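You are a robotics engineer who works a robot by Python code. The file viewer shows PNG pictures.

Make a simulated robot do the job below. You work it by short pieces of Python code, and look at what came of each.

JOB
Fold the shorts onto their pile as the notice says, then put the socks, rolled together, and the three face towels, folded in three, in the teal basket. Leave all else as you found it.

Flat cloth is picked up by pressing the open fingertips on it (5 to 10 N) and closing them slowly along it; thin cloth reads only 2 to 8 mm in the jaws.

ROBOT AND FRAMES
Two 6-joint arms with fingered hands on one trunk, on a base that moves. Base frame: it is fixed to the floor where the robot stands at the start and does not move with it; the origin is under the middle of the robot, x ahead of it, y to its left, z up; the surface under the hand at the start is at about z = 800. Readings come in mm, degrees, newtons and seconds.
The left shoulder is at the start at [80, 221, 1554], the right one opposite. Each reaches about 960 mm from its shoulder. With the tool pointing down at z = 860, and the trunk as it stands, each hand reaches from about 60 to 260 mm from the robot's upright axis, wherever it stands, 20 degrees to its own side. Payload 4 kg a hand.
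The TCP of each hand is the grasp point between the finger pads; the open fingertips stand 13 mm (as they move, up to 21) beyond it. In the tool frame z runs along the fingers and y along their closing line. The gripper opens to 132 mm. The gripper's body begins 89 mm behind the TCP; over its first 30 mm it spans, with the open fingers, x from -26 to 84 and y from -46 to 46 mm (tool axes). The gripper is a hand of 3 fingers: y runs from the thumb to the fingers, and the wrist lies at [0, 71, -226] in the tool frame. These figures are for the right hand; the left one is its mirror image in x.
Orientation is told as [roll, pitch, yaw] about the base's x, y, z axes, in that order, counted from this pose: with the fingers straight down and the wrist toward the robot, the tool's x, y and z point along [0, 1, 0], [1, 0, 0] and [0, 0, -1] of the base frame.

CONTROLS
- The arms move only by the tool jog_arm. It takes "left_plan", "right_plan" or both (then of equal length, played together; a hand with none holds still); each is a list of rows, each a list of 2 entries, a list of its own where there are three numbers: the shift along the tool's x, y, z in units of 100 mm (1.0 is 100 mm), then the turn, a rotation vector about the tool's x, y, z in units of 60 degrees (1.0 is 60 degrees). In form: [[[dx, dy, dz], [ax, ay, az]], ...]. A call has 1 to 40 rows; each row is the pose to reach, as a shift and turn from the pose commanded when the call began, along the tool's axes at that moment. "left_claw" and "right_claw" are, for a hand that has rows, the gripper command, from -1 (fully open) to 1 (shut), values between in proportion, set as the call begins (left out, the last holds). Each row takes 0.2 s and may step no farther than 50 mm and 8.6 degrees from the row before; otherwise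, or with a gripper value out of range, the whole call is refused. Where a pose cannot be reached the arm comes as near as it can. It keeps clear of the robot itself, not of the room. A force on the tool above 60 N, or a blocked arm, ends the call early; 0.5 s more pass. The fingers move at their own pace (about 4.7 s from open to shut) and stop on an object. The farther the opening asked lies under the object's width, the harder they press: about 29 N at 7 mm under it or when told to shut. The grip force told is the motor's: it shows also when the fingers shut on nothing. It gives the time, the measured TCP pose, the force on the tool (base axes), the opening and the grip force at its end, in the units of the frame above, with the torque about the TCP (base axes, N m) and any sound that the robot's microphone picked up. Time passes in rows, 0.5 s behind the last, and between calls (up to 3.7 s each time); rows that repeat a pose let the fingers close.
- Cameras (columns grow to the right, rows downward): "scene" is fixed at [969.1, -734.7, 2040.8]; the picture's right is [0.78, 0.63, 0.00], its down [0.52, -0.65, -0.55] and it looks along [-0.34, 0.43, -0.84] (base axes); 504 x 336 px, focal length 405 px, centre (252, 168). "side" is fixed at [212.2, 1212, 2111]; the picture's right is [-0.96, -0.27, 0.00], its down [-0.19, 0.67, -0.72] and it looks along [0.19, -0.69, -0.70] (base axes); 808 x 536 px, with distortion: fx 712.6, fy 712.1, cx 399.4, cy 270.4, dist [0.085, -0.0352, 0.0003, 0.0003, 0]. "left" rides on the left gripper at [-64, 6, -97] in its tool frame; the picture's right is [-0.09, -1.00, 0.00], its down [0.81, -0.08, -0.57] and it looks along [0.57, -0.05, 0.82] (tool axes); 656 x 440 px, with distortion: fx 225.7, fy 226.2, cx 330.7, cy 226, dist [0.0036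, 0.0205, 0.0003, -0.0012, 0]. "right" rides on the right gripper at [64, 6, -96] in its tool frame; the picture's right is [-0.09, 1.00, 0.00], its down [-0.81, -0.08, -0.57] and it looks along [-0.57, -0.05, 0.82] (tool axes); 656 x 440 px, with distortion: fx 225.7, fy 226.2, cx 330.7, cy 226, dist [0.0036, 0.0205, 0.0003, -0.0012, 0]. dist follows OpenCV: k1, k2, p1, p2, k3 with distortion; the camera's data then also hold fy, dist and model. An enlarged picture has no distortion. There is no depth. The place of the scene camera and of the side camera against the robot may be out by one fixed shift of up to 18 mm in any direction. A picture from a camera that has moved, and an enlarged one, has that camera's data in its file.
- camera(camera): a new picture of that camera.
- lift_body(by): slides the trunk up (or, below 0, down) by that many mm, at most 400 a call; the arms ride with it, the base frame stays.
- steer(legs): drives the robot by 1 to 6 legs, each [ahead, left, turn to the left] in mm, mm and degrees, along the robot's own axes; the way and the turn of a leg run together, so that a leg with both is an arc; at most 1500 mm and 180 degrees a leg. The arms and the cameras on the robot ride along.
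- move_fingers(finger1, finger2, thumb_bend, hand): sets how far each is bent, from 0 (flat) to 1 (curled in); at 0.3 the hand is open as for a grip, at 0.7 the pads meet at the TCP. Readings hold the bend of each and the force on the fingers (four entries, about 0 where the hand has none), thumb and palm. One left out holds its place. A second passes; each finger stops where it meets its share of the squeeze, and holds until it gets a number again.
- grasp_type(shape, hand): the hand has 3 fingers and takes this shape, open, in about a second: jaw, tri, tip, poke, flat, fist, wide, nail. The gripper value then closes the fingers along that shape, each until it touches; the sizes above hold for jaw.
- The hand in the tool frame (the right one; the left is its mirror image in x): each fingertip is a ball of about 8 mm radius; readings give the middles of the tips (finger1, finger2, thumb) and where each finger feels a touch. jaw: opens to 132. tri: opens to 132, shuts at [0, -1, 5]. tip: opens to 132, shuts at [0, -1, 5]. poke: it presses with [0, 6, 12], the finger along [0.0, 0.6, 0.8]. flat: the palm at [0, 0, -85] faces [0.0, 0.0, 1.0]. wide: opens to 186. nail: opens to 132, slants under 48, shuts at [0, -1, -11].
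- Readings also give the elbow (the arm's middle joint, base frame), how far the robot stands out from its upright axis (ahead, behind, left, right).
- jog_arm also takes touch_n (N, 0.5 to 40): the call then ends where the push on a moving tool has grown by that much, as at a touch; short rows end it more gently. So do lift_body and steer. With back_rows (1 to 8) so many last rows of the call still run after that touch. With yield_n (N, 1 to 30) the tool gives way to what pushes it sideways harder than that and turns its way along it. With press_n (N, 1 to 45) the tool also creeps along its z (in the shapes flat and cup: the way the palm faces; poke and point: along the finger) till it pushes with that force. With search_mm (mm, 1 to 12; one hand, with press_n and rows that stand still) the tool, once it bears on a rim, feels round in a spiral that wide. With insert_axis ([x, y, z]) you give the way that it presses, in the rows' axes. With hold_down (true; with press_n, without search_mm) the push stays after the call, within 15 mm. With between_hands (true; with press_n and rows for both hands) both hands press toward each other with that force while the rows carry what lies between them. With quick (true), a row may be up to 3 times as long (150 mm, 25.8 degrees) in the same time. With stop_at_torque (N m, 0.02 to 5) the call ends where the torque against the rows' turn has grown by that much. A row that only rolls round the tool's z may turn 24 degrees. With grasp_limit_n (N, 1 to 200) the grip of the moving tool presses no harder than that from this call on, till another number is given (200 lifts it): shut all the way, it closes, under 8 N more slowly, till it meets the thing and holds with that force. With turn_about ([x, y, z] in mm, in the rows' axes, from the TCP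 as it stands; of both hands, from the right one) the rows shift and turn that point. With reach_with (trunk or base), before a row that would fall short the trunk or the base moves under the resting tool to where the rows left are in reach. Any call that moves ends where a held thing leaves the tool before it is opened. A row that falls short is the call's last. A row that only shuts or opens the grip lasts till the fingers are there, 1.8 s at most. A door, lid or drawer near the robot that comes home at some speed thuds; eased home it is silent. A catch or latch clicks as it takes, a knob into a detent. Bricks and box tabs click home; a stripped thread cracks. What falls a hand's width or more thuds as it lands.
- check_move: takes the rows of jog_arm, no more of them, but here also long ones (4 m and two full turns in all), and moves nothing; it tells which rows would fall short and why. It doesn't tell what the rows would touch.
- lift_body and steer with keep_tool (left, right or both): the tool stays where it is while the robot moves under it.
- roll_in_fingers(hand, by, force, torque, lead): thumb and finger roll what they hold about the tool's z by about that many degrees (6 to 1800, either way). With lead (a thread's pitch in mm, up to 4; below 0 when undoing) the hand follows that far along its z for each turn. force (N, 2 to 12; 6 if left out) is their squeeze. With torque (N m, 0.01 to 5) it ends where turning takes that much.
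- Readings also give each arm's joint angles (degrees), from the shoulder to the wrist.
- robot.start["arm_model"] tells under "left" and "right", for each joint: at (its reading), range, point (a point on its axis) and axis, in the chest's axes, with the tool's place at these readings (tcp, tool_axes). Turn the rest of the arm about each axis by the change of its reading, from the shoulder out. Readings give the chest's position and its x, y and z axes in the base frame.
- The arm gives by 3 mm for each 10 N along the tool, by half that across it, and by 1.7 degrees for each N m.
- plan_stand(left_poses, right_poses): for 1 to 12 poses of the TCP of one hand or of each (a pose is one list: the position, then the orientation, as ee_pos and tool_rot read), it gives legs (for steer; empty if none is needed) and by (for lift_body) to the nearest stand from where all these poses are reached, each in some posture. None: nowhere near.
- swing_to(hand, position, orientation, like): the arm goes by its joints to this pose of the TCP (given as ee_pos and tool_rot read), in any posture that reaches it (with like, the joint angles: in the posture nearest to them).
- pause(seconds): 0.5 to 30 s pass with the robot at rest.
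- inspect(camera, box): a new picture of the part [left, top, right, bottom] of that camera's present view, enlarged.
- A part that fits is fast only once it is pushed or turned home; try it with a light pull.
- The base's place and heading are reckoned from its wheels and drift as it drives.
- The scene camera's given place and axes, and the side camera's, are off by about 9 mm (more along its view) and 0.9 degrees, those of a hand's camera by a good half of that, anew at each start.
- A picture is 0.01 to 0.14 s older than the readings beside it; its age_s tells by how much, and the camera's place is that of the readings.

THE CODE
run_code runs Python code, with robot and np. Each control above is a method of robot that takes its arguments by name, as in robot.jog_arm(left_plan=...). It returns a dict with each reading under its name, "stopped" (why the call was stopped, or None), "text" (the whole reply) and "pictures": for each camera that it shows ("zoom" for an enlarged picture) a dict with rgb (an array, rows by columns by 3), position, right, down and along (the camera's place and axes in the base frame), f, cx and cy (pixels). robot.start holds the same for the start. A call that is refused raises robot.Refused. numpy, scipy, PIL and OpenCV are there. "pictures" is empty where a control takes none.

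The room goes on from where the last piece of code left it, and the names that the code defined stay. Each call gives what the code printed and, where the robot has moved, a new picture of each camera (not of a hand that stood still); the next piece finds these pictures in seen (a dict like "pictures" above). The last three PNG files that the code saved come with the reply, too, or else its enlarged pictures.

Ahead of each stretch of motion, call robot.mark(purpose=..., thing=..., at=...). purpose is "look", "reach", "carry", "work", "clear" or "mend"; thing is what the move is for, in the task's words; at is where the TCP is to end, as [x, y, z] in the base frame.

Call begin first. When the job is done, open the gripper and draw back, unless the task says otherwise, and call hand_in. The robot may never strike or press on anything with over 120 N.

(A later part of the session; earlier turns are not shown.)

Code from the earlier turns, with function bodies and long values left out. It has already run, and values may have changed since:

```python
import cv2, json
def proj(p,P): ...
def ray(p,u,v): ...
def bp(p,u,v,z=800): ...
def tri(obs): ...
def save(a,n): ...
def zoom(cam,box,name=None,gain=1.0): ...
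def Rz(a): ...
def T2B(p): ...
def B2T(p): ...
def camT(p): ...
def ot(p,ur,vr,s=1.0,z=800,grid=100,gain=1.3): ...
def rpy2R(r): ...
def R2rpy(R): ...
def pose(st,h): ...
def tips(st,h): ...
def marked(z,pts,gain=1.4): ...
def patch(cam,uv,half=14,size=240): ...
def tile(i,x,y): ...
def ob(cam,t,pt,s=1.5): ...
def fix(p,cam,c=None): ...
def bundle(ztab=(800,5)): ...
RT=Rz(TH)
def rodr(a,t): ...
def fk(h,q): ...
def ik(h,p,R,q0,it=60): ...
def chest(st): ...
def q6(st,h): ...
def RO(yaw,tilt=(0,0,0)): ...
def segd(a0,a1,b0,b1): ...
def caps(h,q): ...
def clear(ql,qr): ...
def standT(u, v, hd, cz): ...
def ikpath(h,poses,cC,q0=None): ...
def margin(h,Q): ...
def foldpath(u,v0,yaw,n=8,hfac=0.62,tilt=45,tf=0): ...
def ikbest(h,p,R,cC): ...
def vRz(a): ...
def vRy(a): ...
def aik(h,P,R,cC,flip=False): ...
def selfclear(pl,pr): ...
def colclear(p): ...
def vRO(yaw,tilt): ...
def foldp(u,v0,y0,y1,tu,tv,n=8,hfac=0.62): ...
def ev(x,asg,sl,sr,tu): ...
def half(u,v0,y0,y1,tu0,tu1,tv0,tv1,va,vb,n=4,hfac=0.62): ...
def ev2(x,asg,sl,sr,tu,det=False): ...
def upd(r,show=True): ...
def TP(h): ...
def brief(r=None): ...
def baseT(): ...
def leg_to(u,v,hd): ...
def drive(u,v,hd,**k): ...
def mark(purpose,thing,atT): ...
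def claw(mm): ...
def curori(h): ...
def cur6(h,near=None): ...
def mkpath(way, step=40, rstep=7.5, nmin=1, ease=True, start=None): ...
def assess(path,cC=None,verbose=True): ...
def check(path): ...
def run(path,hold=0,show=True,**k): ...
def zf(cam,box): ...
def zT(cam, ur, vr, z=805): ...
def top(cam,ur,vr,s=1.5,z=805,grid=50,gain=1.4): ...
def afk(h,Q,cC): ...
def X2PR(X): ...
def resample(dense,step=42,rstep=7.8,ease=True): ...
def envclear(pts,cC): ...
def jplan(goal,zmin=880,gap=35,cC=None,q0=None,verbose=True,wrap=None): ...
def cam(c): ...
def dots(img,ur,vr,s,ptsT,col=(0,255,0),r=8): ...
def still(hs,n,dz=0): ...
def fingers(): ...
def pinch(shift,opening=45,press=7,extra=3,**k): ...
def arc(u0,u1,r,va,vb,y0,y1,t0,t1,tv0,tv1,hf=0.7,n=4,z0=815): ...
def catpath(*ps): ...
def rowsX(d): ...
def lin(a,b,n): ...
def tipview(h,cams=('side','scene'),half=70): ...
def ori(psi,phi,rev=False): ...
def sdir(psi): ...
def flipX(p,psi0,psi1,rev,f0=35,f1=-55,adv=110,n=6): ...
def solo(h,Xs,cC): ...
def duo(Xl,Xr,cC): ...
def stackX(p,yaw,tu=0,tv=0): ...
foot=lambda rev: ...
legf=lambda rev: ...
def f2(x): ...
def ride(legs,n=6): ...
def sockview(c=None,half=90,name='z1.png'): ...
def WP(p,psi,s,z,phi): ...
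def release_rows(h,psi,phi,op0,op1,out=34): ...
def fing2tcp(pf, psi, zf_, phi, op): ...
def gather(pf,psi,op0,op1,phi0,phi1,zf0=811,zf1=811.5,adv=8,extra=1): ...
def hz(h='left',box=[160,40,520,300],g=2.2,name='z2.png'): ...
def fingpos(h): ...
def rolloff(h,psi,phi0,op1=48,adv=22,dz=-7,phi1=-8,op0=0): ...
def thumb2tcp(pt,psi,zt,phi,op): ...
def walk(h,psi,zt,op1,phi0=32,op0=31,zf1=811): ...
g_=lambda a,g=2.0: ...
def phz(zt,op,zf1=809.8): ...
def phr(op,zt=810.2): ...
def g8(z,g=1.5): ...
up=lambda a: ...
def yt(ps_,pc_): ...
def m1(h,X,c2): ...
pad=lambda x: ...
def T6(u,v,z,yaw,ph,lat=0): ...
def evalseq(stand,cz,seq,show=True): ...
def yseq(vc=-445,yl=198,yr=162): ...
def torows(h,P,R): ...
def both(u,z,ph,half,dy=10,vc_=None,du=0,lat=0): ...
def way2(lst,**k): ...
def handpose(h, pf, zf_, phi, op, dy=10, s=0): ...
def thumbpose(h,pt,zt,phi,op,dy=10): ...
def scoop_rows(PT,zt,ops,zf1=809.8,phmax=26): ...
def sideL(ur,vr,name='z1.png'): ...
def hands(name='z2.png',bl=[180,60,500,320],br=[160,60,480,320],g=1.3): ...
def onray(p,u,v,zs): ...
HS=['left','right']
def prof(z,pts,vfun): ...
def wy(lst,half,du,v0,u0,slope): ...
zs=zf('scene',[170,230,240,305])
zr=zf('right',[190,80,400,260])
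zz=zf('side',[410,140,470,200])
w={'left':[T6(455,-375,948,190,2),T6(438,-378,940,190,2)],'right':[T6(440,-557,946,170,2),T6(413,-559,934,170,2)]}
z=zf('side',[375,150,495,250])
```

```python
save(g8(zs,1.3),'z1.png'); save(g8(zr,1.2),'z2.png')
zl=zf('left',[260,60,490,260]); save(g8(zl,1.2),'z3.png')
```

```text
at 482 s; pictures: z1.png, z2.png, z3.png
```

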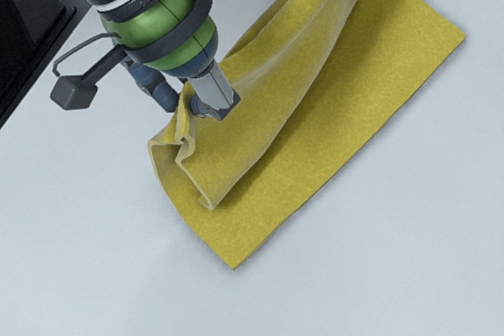

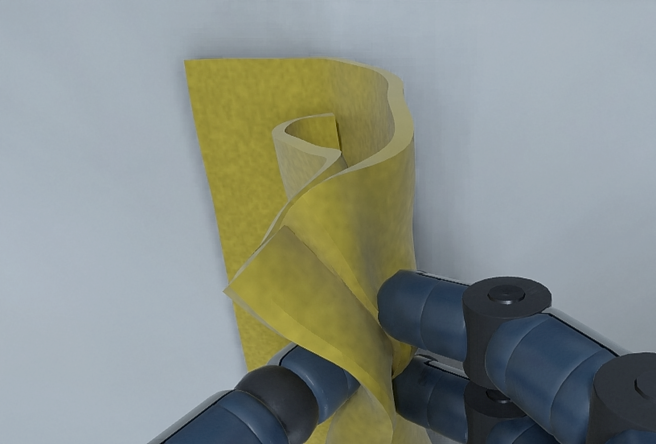

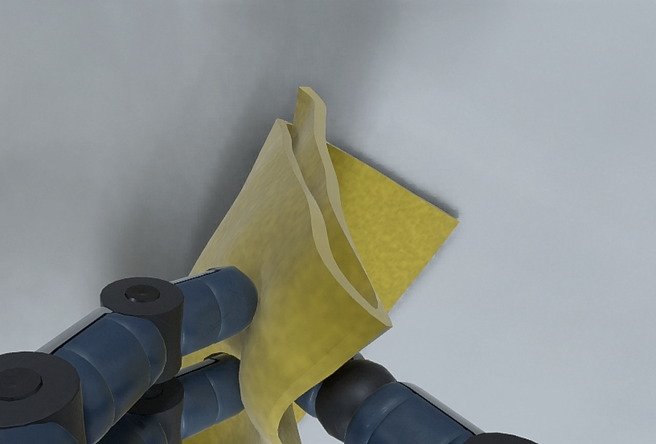

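```python
for nm,a,b in [('far corner',(233,269),(185,60)),('flap tip',(200,199),(333,114)),('hook',(212,209),(276,132)),('kink',(179,160),(338,153)),('outer bulge',(150,143),(408,135))]:
    X,e=tri([(zs,*a),(zr,*b)]); print(nm,B2T(X).round(0),np.round(e,1))
z=zf('side',[375,150,495,250])
for nm,a,b in [('far corner',(252,384),(458,219)),('flap tip',(432,405),(304,88)),('apex',(441,167),(390,323))]:
    X,e=tri([(z,*a),(zl,*b)]); print('L',nm,B2T(X).round(0),np.round(e,1))
```

```text
far corner [ 476. -628.  814.] [1.1 1.1]
flap tip [ 428. -598.  828.] [0.3 0.3]
hook [ 445. -602.  843.] [2.4 2.4]
kink [ 419. -597.  894.] [0.2 0.2]
outer bulge [ 400. -601.  915.] [0.3 0.3]
L far corner [ 540. -363.  810.] [0.9 0.9]
L flap tip [ 447. -330.  831.] [2.2 2.2]
L apex [ 448. -348.  967.] [1.3 1.3]
at 482 s; pictures: 794_zoom.png
```

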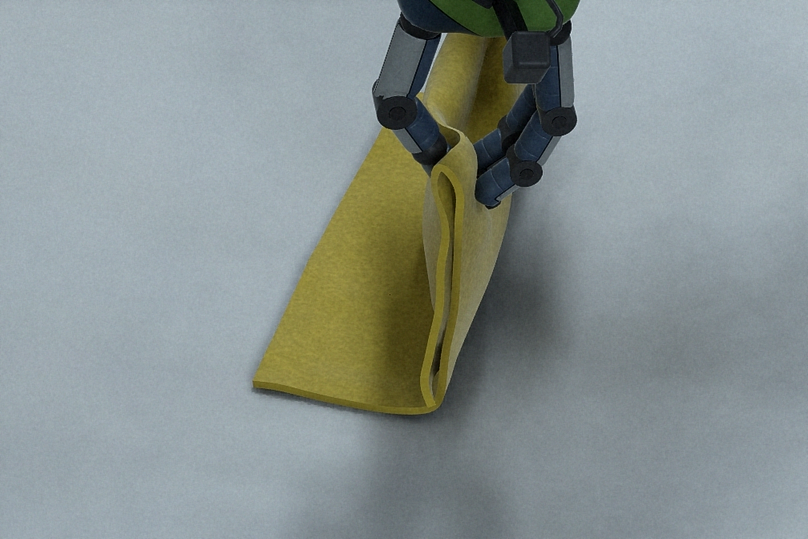

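```python
n_=np.array([0.969,-0.249])
P0={'left':TP('left')[:2]-14*n_,'right':TP('right')[:2]-22*n_}
arc={'left':[(8,923),(35,912),(72,888),(94,858),(102,837)],'right':[(10,910),(30,900),(62,880),(82,855),(88,837)]}
phs=[0,-9,-22,-31,-34]; yw={'left':[189,189,188,188,188],'right':[168,167,166,165,165]}
w={h:[T6(*(P0[h]+a*n_),zz_,y,p) for (a,zz_),y,p in zip(arc[h],yw[h],phs)] for h in HS}
evalseq((40,-453,1),1409,[(str(i),w['left'][i],w['right'][i]) for i in range(5)])
print([round(float(np.linalg.norm(np.array(a[:3])-b[:3]))) for a,b in zip(w['left'],w['right'])])
path=mkpath(w,step=22); c=check(path)
if 'every row' in c['text']:
    r=run(path,hold=2)
    z=zf('side',[370,160,490,240]); save(g8(z,1.3),'z3.png')
    a,b=hands(bl=[100,20,560,330],br=[100,20,560,330],g=1.0)
    save(top('scene',(360,600),(-650,-310),s=2.5),'z1.png')
```

```text
0        L  21(J3) R  16(J3) gap  37 col  84 env  92 [ -33.  -11.  126.  -25.  -84. -143.] [ -31.  -19.  131.  -27.  -82. -139.]
1        L  24(J6) R  23(J3) gap  35 col  83 env  82 [ -29.   -2.  117.  -19.  -90. -148.] [ -25.  -11.  124.  -20.  -89. -146.]
2        L  20(J6) R  19(J5) gap  35 col 110 env  62 [ -24.    9.  100.  -12.  -95. -152.] [ -18.   -0.  110.  -14.  -96. -152.]
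3        L  19(J6) R  17(J5) gap  33 col 130 env  37 [ -22.   17.   83.   -8.  -94. -153.] [ -15.    6.   97.  -12.  -98. -154.]
4        L  19(J6) R  18(J6) gap  33 col 138 env  19 [ -22.   20.   75.   -7.  -91. -153.] [ -14.    9.   90.  -11.  -96. -154.]
[182, 182, 181, 181, 181]
every row is in reach
left fingertips at the last pose, as now bent (base frame): [[573.0, -294.0, 837.0], [582.0, -317.0, 835.0], [592.0, -300.0, 827.0]]
right fingertips at the last pose, as now bent (base frame): [[564.0, -495.0, 838.0], [563.0, -471.0, 834.0], [578.0, -485.0, 825.0]]
t=484.0 stopped=None
  left T=[ 523.8 -400.7  837.6] rpy=[  -5.  -33. -171.] F=[-0.  -0.2  1.7] open=0.0 gf=29.4 q=[ -22.   19.   76.   -7.  -92. -154.]
  right T=[ 476.8 -575.6  837.7] rpy=[ 10. -33. 162.] F=[-0.   2.   4.1] open=0.3 gf=29.0 q=[ -14.    9.   91.  -11.  -97. -154.]
  base T=[  40. -453.] hd=1.0 cz=1410
  left joints allow a turn about the tool's z of: [20.0, -60.0] | right joints allow a turn about the tool's z of: [40.0, -20.0]
at 484 s; pictures: scene, right, left, side, z3.png, z2.png, z1.png
```

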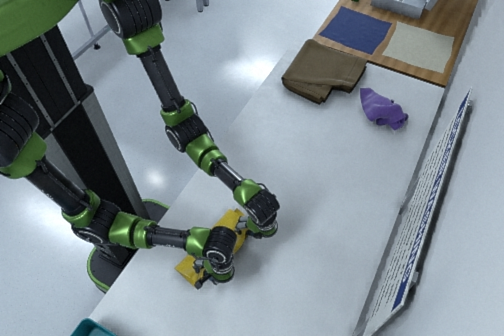

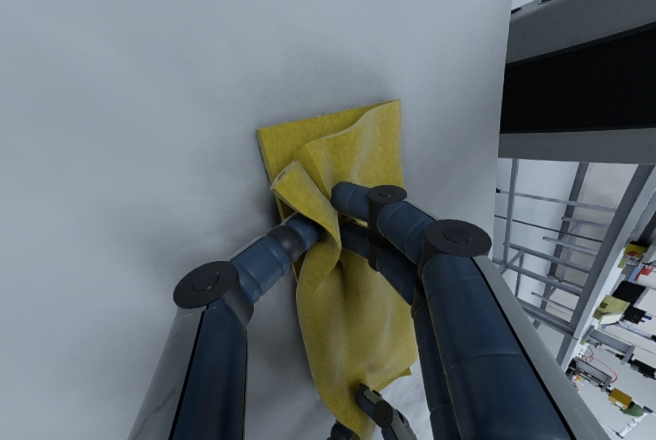

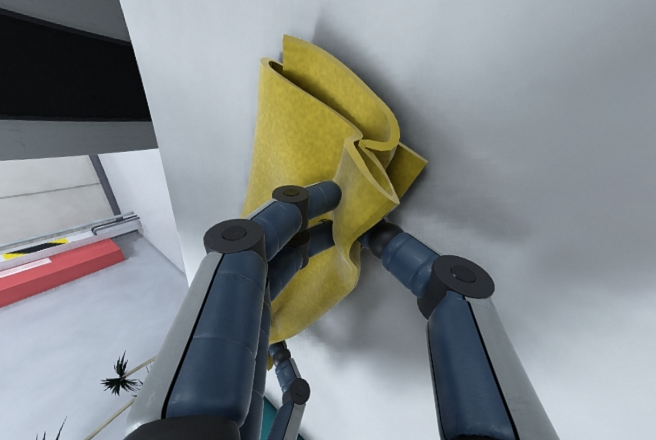

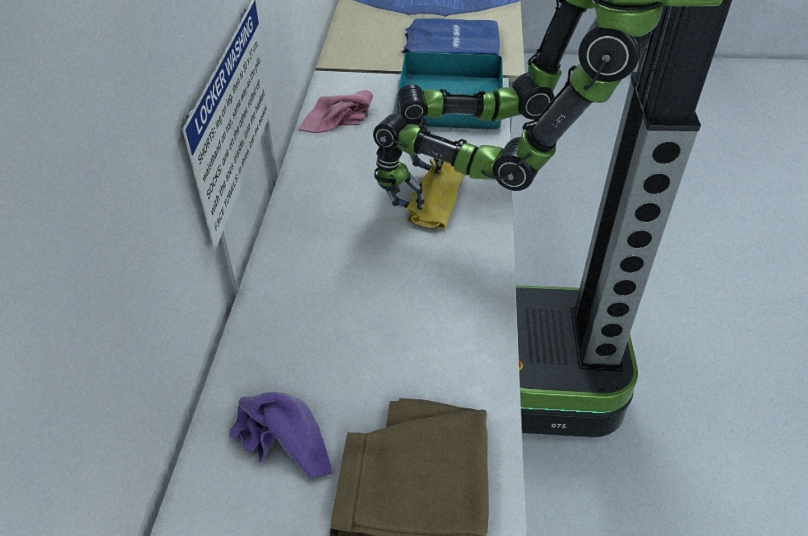

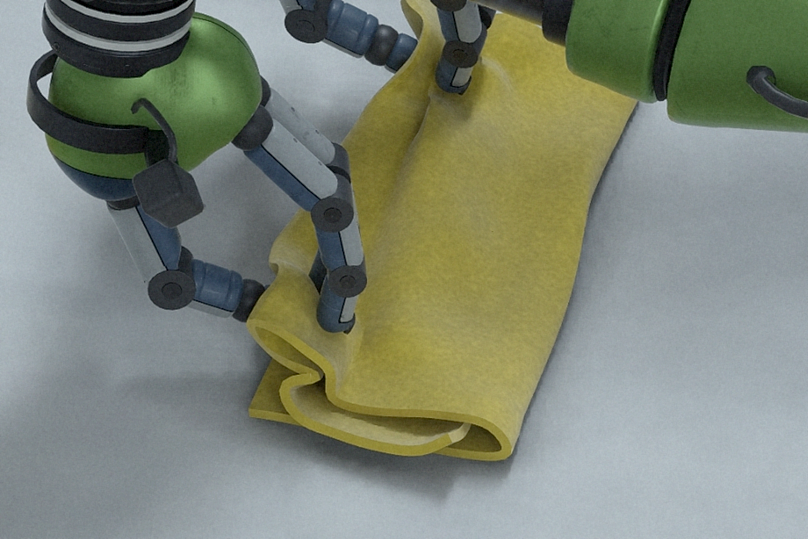

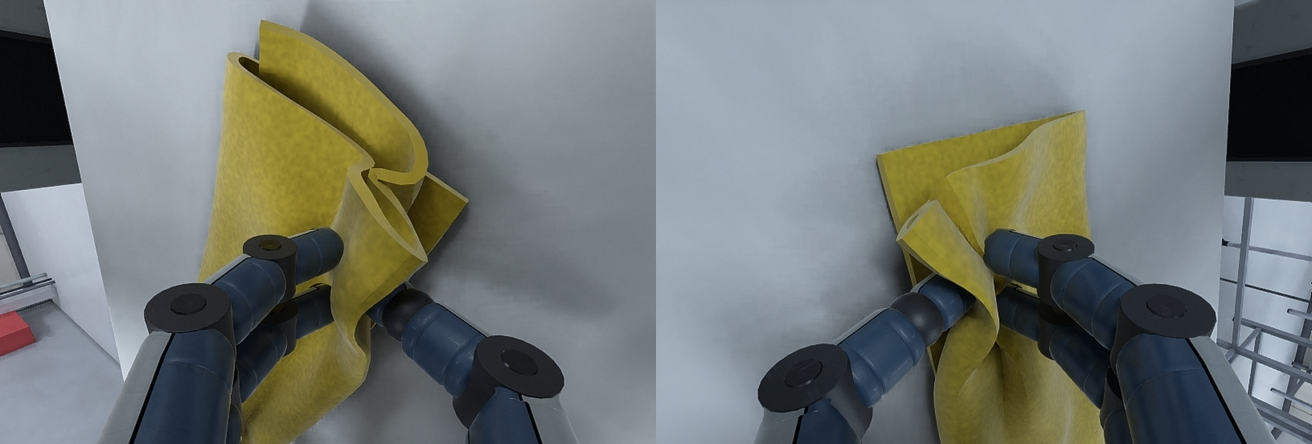

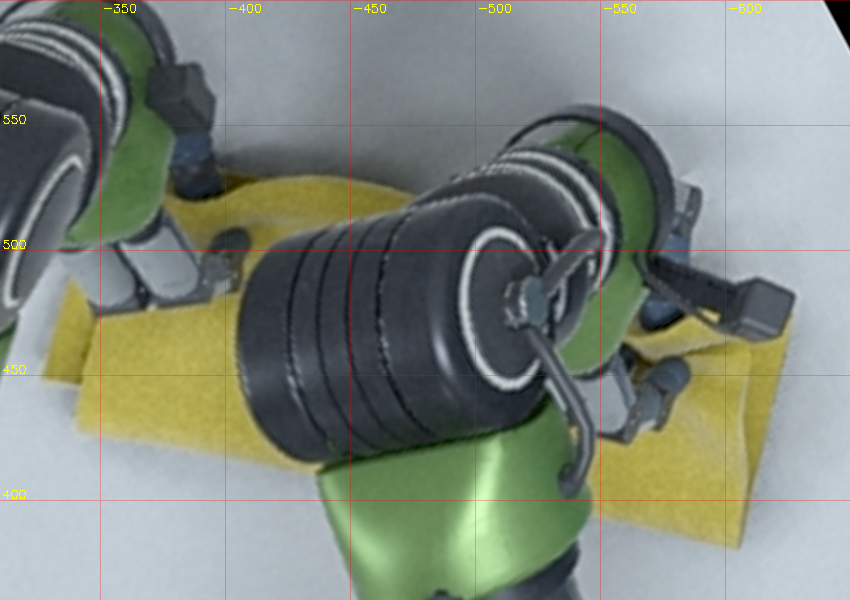

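```python
def handpose2(pf,zf_,phi,op,yaw):
    X=np.array(T6(0,0,0,yaw,phi),float); R=RT.T@X2PR(X)[1][0]
    X[:3]=np.array([pf[0],pf[1],zf_])-R@[0,op/2+8,5]; return X
def thumbpose2(pt,zt,phi,op,yaw):
    X=np.array(T6(0,0,0,yaw,phi),float); R=RT.T@X2PR(X)[1][0]
    X[:3]=np.array([pt[0],pt[1],zt])-R@[0,-op/2-8.5,4]; return X
mark('clear','yellow face towel',[525,-492,832])
PF={h:fingpos(h) for h in HS}; print(PF)
ops=[3,9,14,20,25,31,36,42,47,53,58,60]; phs=np.r_[np.linspace(-33,-14,11),-14]
YW={'left':188,'right':165}
X={h:np.array([handpose2(PF[h][:2],PF[h][2]+0.2*i,p,o,YW[h]) for i,(o,p) in enumerate(zip(ops,phs))]) for h in HS}
r=run(rowsX(X),left_claw=claw(60),right_claw=claw(60)); fingers()
z=zf('side',[370,160,490,240]); save(g8(z,1.3),'z3.png')
a,b=hands(bl=[100,20,560,330],br=[100,20,560,330],g=1.0)
```

```text
{'left': array([ 513.3, -401.6,  836.8]), 'right': array([ 468.2, -574.1,  836.8])}
t=486.9 stopped=None
  left T=[ 551.1 -396.6  834.2] rpy=[  -2.  -14. -172.] F=[0.  0.1 0.5] open=60.6 gf=0.0 q=[ -24.   11.   89.  -15.  -78. -150.]
  right T=[ 505.2 -584.5  833.7] rpy=[  4. -13. 164.] F=[-0.6  0.7  1.2] open=60.6 gf=0.0 q=[ -15.    1.  102.  -17.  -81. -150.]
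  base T=[  40. -453.] hd=1.0 cz=1409
  left joints allow a turn about the tool's z of: [20.0, -70.0] | right joints allow a turn about the tool's z of: [60.0, -20.0]
left tips [[512.0, -390.0, 839.0], [514.0, -414.0, 838.0], [589.0, -391.0, 821.0]] ff [0.0, 0.0, 0.0, 0.0, 0.1, 0.0]
right tips [[465.0, -586.0, 838.0], [471.0, -563.0, 837.0], [540.0, -595.0, 821.0]] ff [0.0, 0.0, 0.0, 0.1, 0.0, 0.1]
at 487 s; pictures: scene, right, left, side, z3.png, z2.png
```

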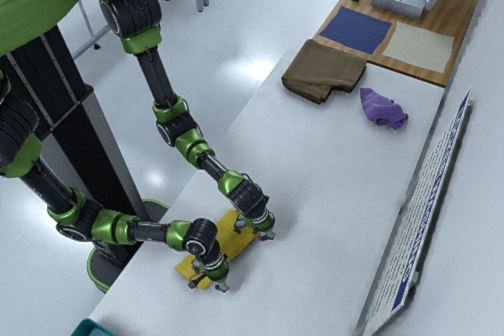

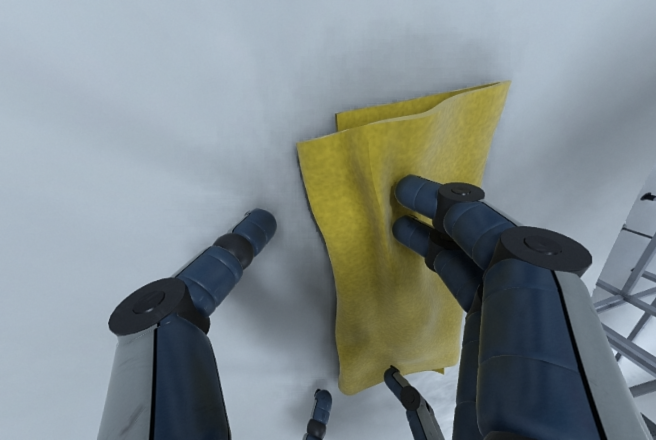

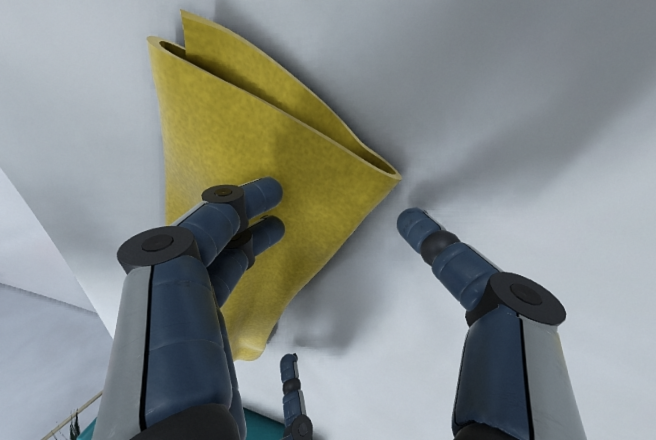

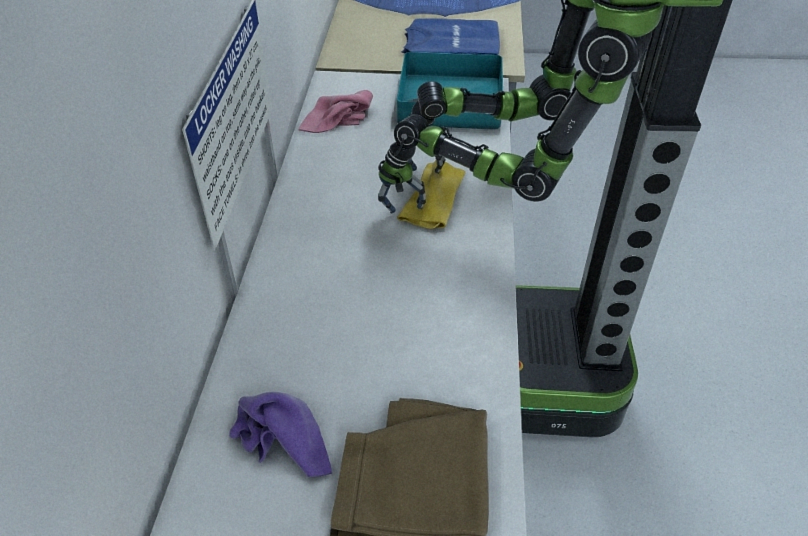

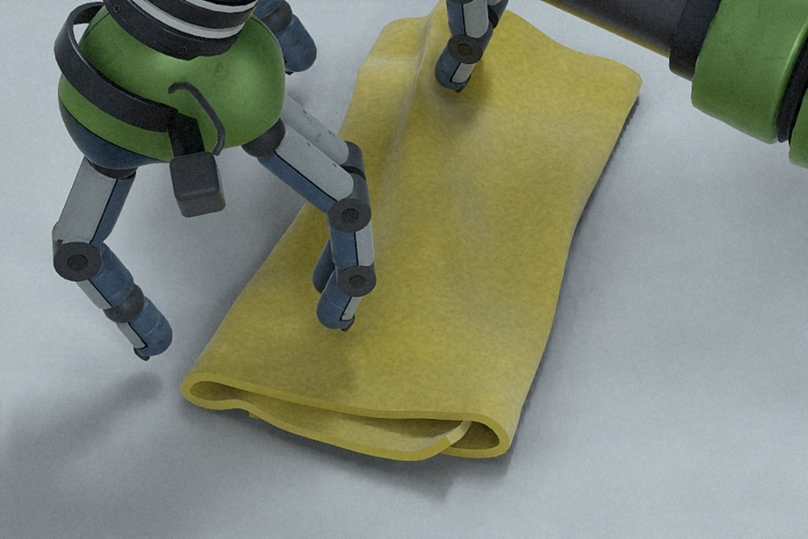

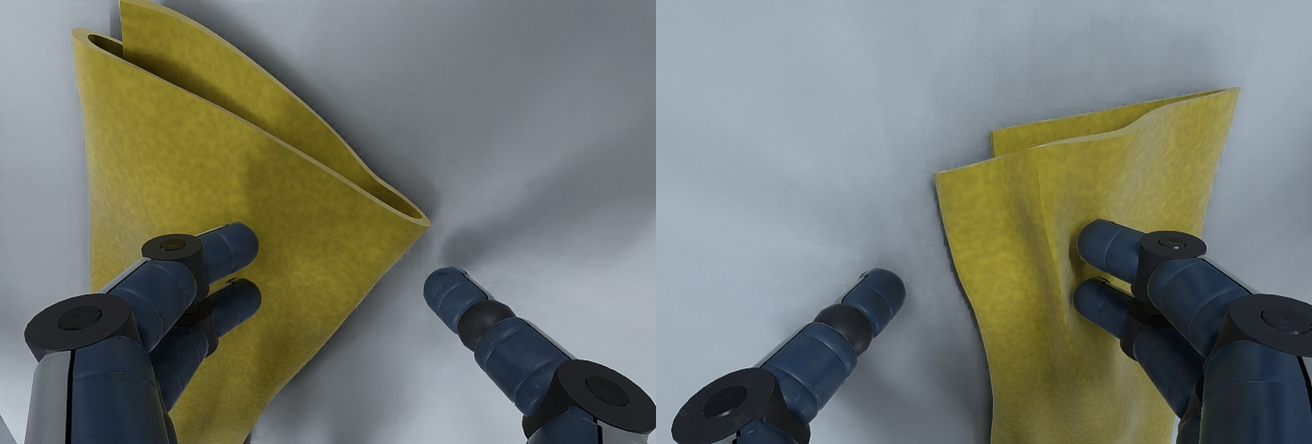

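```python
R=cam('right'); L=cam('left')
for nm,p,x,y,zz_ in [('R X',R,298,143,812),('R fold',R,510,80,818),('R bottom',R,337,114,805),('L X',L,402,179,812),('L fold',L,147,38,818),('L flap tip',L,181,10,822)]:
    print(nm,B2T(bp(p,x,y,zz_)).round(0))
save(top('side',(340,620),(-670,-300),s=2.4,z=818),'z1.png')
n_=np.array([0.985,-0.175]); t_=np.array([0.175,0.985]); c_=np.array([404.5,-473])
PT={'left':c_+88*t_+45*n_,'right':c_-88*t_+45*n_}; YW={'left':180,'right':161}
def scoop2(PT,zt,ops,YW,phmax=26): return {h:np.array([thumbpose2(PT[h],zt,min(phmax,phz(zt,o)),o,YW[h]) for o in ops]) for h in HS}
X=scoop2(PT,820,[46,25,10],YW)
evalseq((40,-453,1),1409,[(str(i),X['left'][i],X['right'][i]) for i in range(3)])
print(X['left'].round(0),X['right'].round(0))
```

```text
R X [ 505. -623.  812.]
R fold [ 395. -608.  818.]
R bottom [ 480. -626.  805.]
L X [ 573. -373.  812.]
L fold [ 436. -345.  818.]
L flap tip [ 459. -331.  822.]
0        L  35(J3) R  30(J3) gap  22 col  91 env   1 [ -39.  -18.  112.  -34.  -57. -133.] [ -37.  -24.  117.  -42.  -66. -113.]
1        L  36(J3) R  31(J3) gap  26 col  92 env   1 [ -40.  -19.  111.  -40.  -53. -128.] [ -38.  -25.  116.  -47.  -62. -108.]
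2        L  38(J3) R  33(J3) gap  28 col  96 env   0 [ -43.  -21.  109.  -53.  -48. -115.] [-41. -28. 114. -59. -58. -96.]
[[ 432. -394.  819.  180.    0.   -9.]
 [ 443. -394.  819.  180.    0.  -14.]
 [ 450. -394.  818.  180.    0.  -23.]] [[ 403. -557.  819.  161.    0.   -9.]
 [ 413. -561.  819.  161.    0.  -14.]
 [ 420. -563.  819.  161.    0.  -23.]]
at 487 s; pictures: z1.png
```

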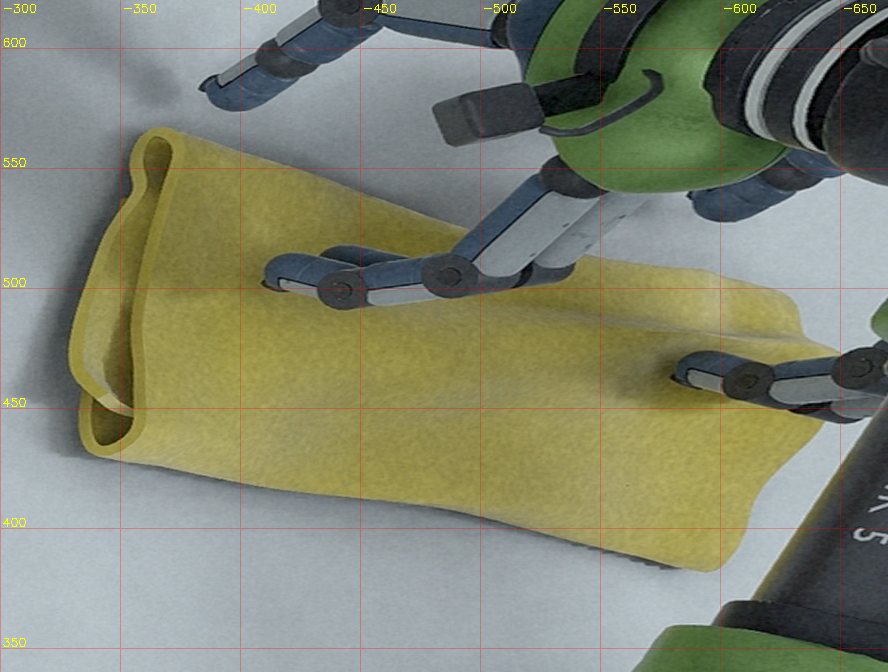

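```python
mark('reach','yellow face towel',[435,-478,819])
ops=[46,42,36,31,25,20,15,12,11,11,11]
X=scoop2(PT,820,ops,YW)
w={}
for h in HS:
    c0=cur6(h,YW[h]); x0=X[h][0]
    a=c0.copy(); a[2]=866; a[0]-=15; a[5]=8
    b=x0.copy(); b[2]=858; b[0]+=12; b[5]=-4
    w[h]=[a,b,x0]
path=mkpath(w,step=28); c=check(path)
if 'every row' in c['text']:
    r=run(path,hold=2,left_claw=claw(46),right_claw=claw(46)); fingers()
    a,b=hands(bl=[100,20,560,330],br=[100,20,560,330],g=1.0)
```

```text
every row is in reach
left fingertips at the last pose, as now bent (base frame): [[457.0, -307.0, 808.0], [461.0, -331.0, 808.0], [534.0, -305.0, 821.0]]
right fingertips at the last pose, as now bent (base frame): [[457.0, -483.0, 808.0], [460.0, -460.0, 809.0], [533.0, -484.0, 821.0]]
t=489.6 stopped=None
  left T=[ 432.  -394.4  819.5] rpy=[ -0.  10. 180.] F=[-0.3 -0.1 -0.3] open=46.5 gf=0.0 q=[ -39.  -18.  112.  -34.  -57. -133.]
  right T=[ 402.9 -556.7  819.6] rpy=[ -3.   9. 161.] F=[-0.7 -1.  -0.3] open=47.3 gf=0.0 q=[ -37.  -24.  117.  -42.  -66. -114.]
  base T=[  40. -453.] hd=1.0 cz=1409
  left joints allow a turn about the tool's z of: [20.0, -90.0] | right joints allow a turn about the tool's z of: [70.0, -40.0]
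left tips [[402.0, -382.0, 810.0], [402.0, -407.0, 809.0], [465.0, -395.0, 821.0]] ff [0.0, 0.0, 0.0, 0.2, 0.0, 0.0]
right tips [[371.0, -558.0, 809.0], [378.0, -535.0, 810.0], [434.0, -567.0, 820.0]] ff [0.1, 0.0, 0.0, 0.0, 0.0, 0.0]
at 490 s; pictures: scene, right, left, side, z2.png
```

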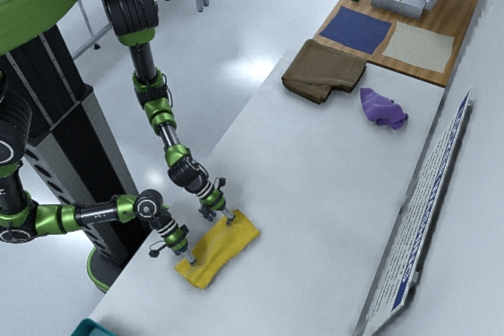

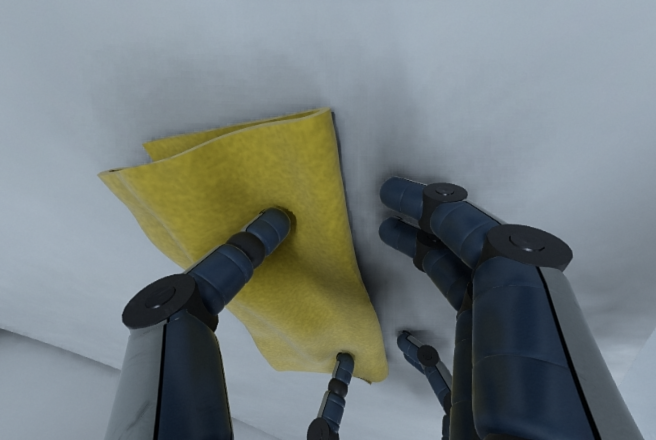

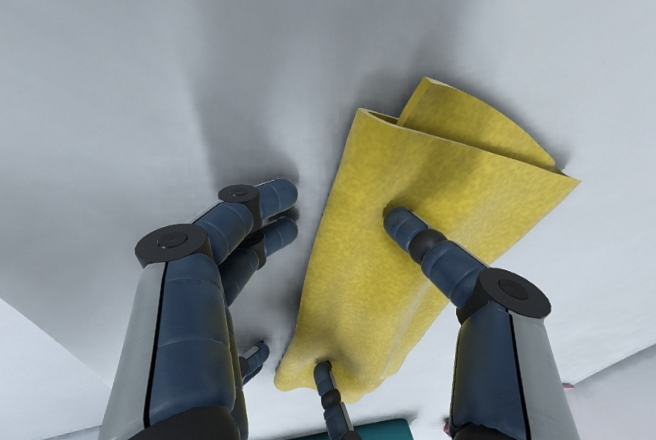

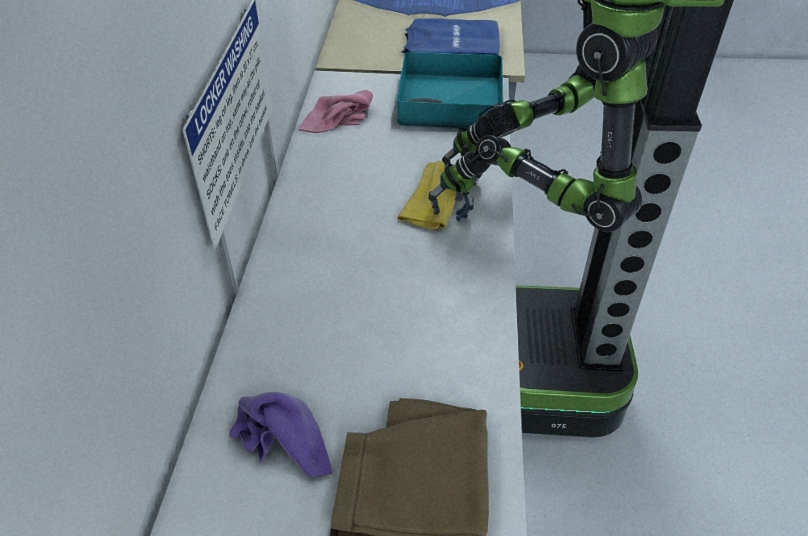

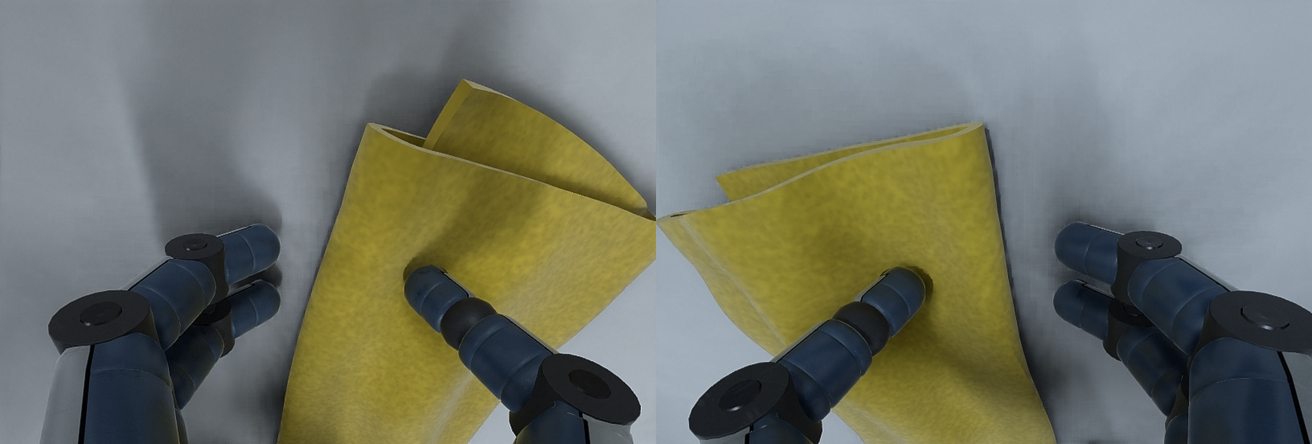

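```python
def scoop2(PT,zt,ops,YW,zf1=809.3,phmax=26): return {h:np.array([thumbpose2(PT[h],zt,min(phmax,phz(zt,o,zf1)),o,YW[h]) for o in ops]) for h in HS}
X=scoop2(PT,817,[46,44,39,33,28,22,17,13,11,10,10,10],YW)
r=run(rowsX(X),left_claw=1,right_claw=1); fingers()
z=zf('side',[370,160,490,240]); save(g8(z,1.3),'z3.png')
a,b=hands(bl=[100,20,560,330],br=[100,20,560,330],g=1.0)
```

```text
t=492.6 stopped=None
  left T=[ 449.9 -395.   817.9] rpy=[  0.  17. 180.] F=[-1.2 -2.5  3.5] open=0.0 gf=28.4 q=[ -40.  -19.  110.  -43.  -50. -126.]
  right T=[ 420.3 -562.7  817.7] rpy=[ -6.  16. 160.] F=[-0.5  1.8  2.6] open=0.0 gf=28.4 q=[ -38.  -26.  115.  -50.  -60. -106.]
  base T=[  40. -453.] hd=1.0 cz=1409
  left joints allow a turn about the tool's z of: [20.0, -100.0] | right joints allow a turn about the tool's z of: [90.0, -40.0]
left tips [[448.0, -383.0, 811.0], [447.0, -407.0, 811.0], [464.0, -396.0, 817.0]] ff [0.0, 0.1, 0.0, 0.1, 0.0, 0.0]
right tips [[413.0, -572.0, 809.0], [421.0, -550.0, 812.0], [433.0, -567.0, 817.0]] ff [0.1, 0.0, 0.0, 0.1, 0.0, 0.0]
at 493 s; pictures: scene, right, left, side, z3.png, z2.png
```

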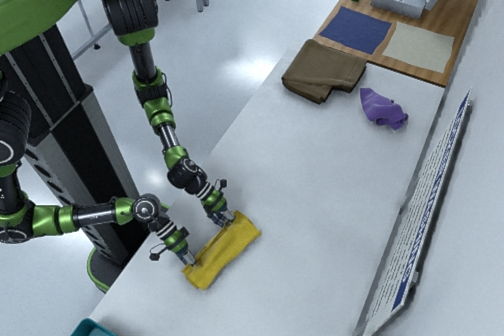

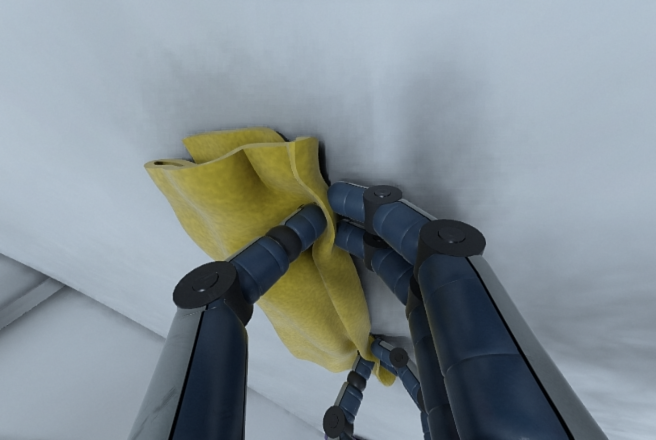

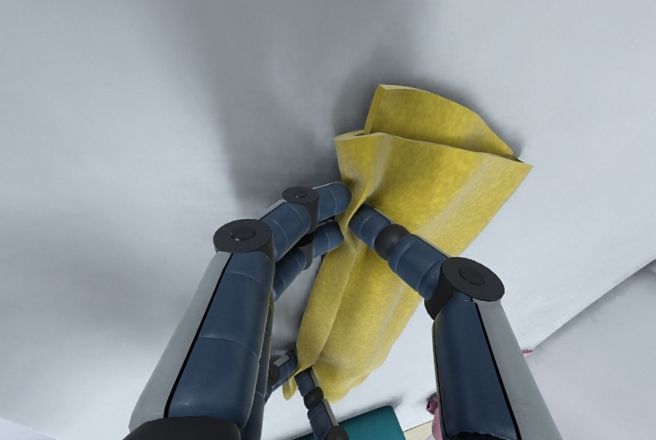

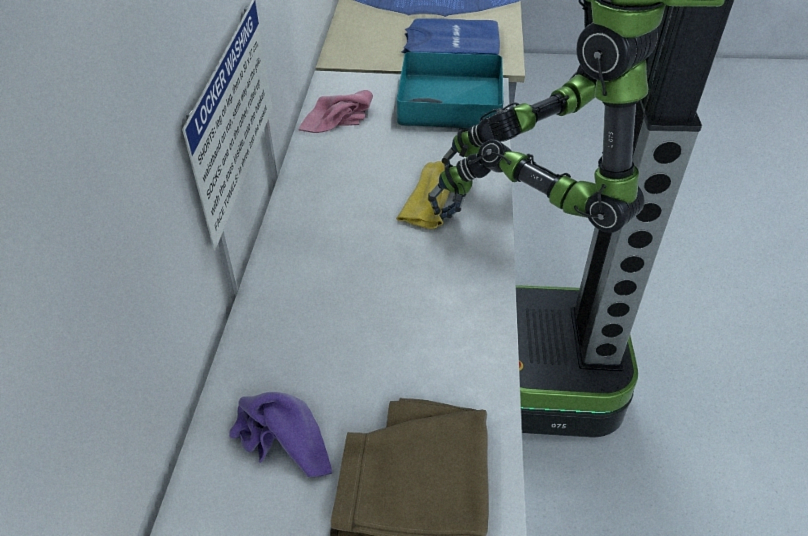

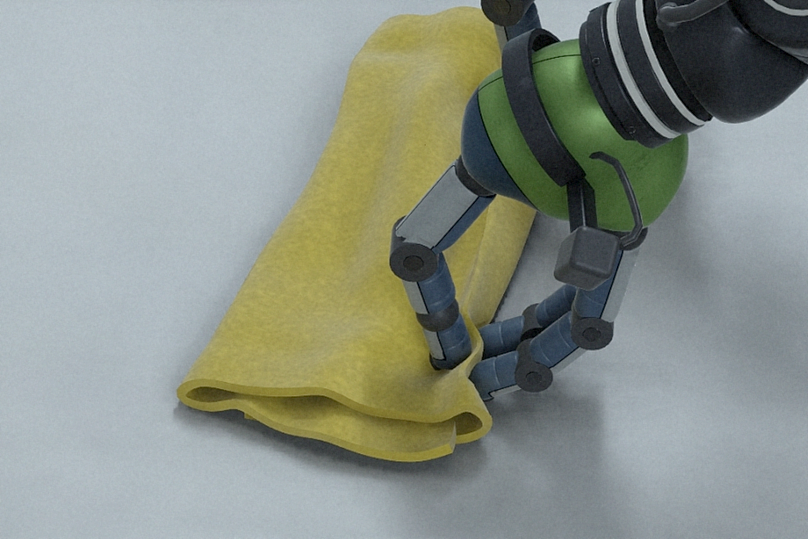

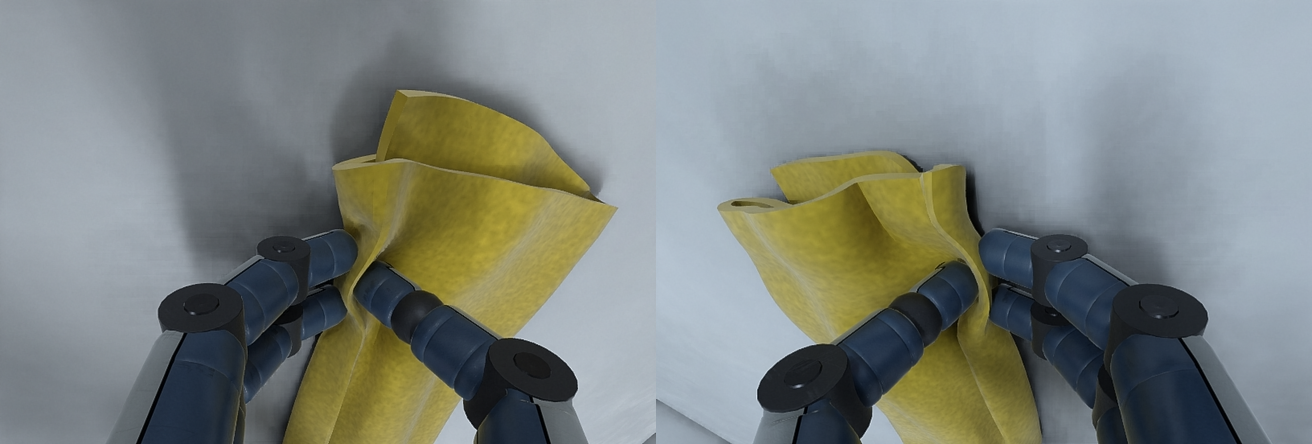

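```python
mark('carry','yellow face towel',[480,-486,900])
c0={h:cur6(h,YW[h]) for h in HS}
def off(h,a,zz_,ph,dyaw=0,inw=0):
    p=c0[h][:2]+a*n_+t_*inw*(-1 if h=='left' else 1); return T6(p[0],p[1],zz_,YW[h]+dyaw,ph)
w={h:[off(h,8,850,12,0,1),off(h,40,895,5,1,1.5)] for h in HS}
r=run(mkpath(w,step=20),hold=2)
z=zf('side',[370,150,490,240]); save(g8(z,1.3),'z3.png')
a,b=hands(bl=[130,60,560,440],br=[100,60,530,440],g=1.0)
zs=zf('scene',[160,200,270,305]); save(g8(zs,1.3),'z1.png')
```

```text
t=494.7 stopped=None
  left T=[ 489.5 -402.8  893.3] rpy=[  -0.    5. -179.] F=[-0.7 -2.3 -0.7] open=0.0 gf=28.8 q=[ -32.   -6.  116.  -24.  -71. -148.]
  right T=[ 460.4 -568.6  894.5] rpy=[ -1.   5. 162.] F=[-0.3  1.8 -0.7] open=0.0 gf=28.6 q=[ -26.  -14.  124.  -30.  -75. -136.]
  base T=[  40. -453.] hd=1.0 cz=1409
  left joints allow a turn about the tool's z of: [20.0, -70.0] | right joints allow a turn about the tool's z of: [60.0, -30.0]
at 495 s; pictures: scene, right, left, side, z3.png, z2.png, z1.png
```

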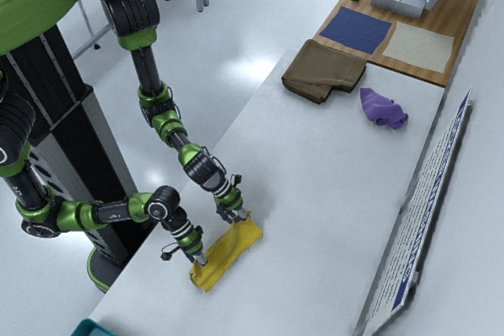

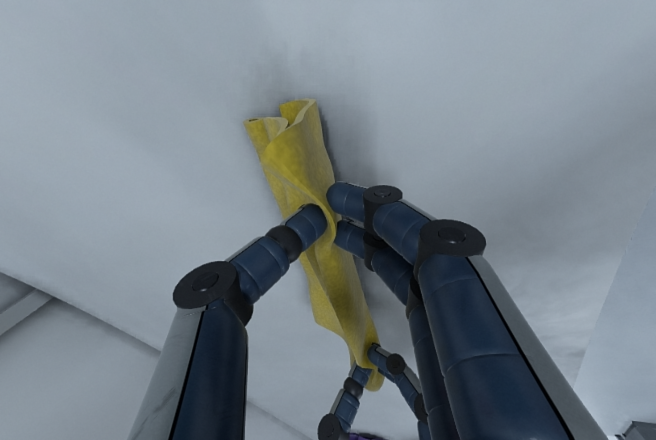

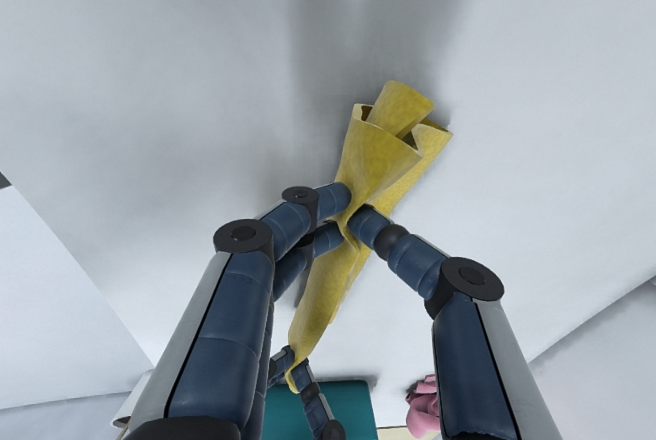

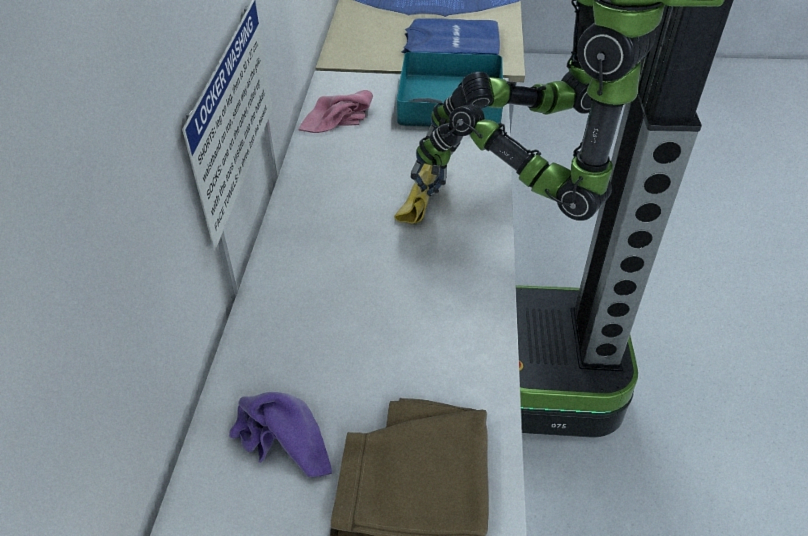

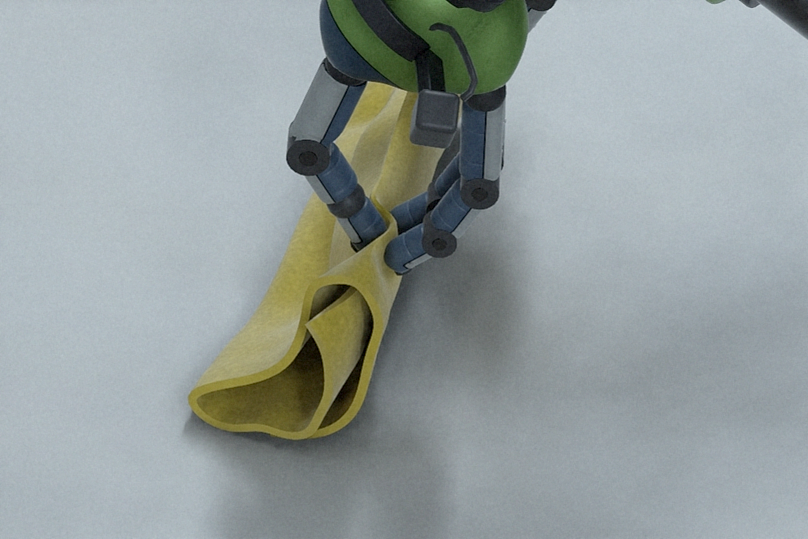

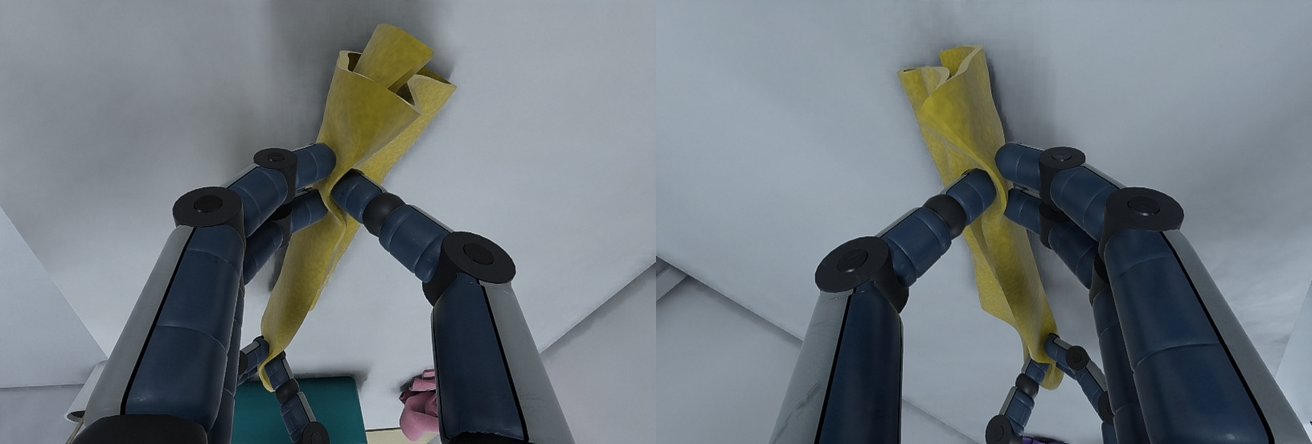

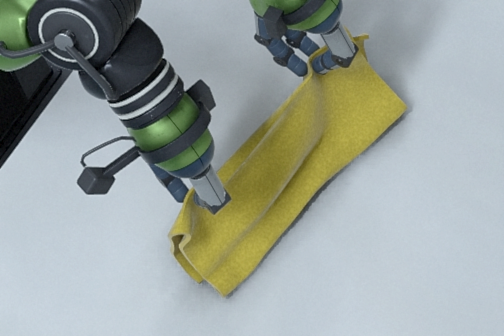

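```python
vc=-484
half=np.linalg.norm(TP('left')-TP('right'))/2; print(half)
w={'left':[T6(505,-402,935,184,0),T6(500,vc+84,975,190,-3)],'right':[T6(484,-568,935,165,0),T6(500,vc-84,975,171,-3)]}
evalseq((40,-453,1),1409,[(str(i),w['left'][i],w['right'][i]) for i in range(2)])
r=run(mkpath(w,step=22),hold=2)
z=zf('side',[370,130,490,230]); save(g8(z,1.3),'z3.png')
a,b=hands(bl=[230,60,490,300],br=[170,60,430,300],g=1.2)
zs=zf('scene',[160,190,270,305]); save(g8(zs,1.3),'z1.png')
```

```text
84.15251036065416
0        L  21(J6) R  23(J3) gap  24 col  95 env 117 [ -30.    1.  117.  -21.  -83. -151.] [ -22.   -6.  124.  -23.  -85. -147.]
1        L  21(J5) R  15(J6) gap  25 col 111 env 157 [ -30.    5.  120.  -23.  -94. -149.] [ -19.    0.  126.  -17.  -92. -157.]
t=496.3 stopped=None
  left T=[ 500.3 -399.8  975.2] rpy=[  -0.   -3. -170.] F=[ 0.1 -2.5 -0.8] open=0.0 gf=29.0 q=[ -30.    5.  120.  -22.  -94. -149.]
  right T=[ 500.1 -568.   974.8] rpy=[  0.  -3. 171.] F=[-0.1  2.7 -0.3] open=0.0 gf=29.3 q=[ -19.    0.  126.  -17.  -92. -157.]
  base T=[  40. -453.] hd=1.0 cz=1409
  left joints allow a turn about the tool's z of: [20.0, -40.0] | right joints allow a turn about the tool's z of: [50.0, -10.0]
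at 498 s; pictures: scene, right, left, side, z3.png, z2.png, z1.png
```

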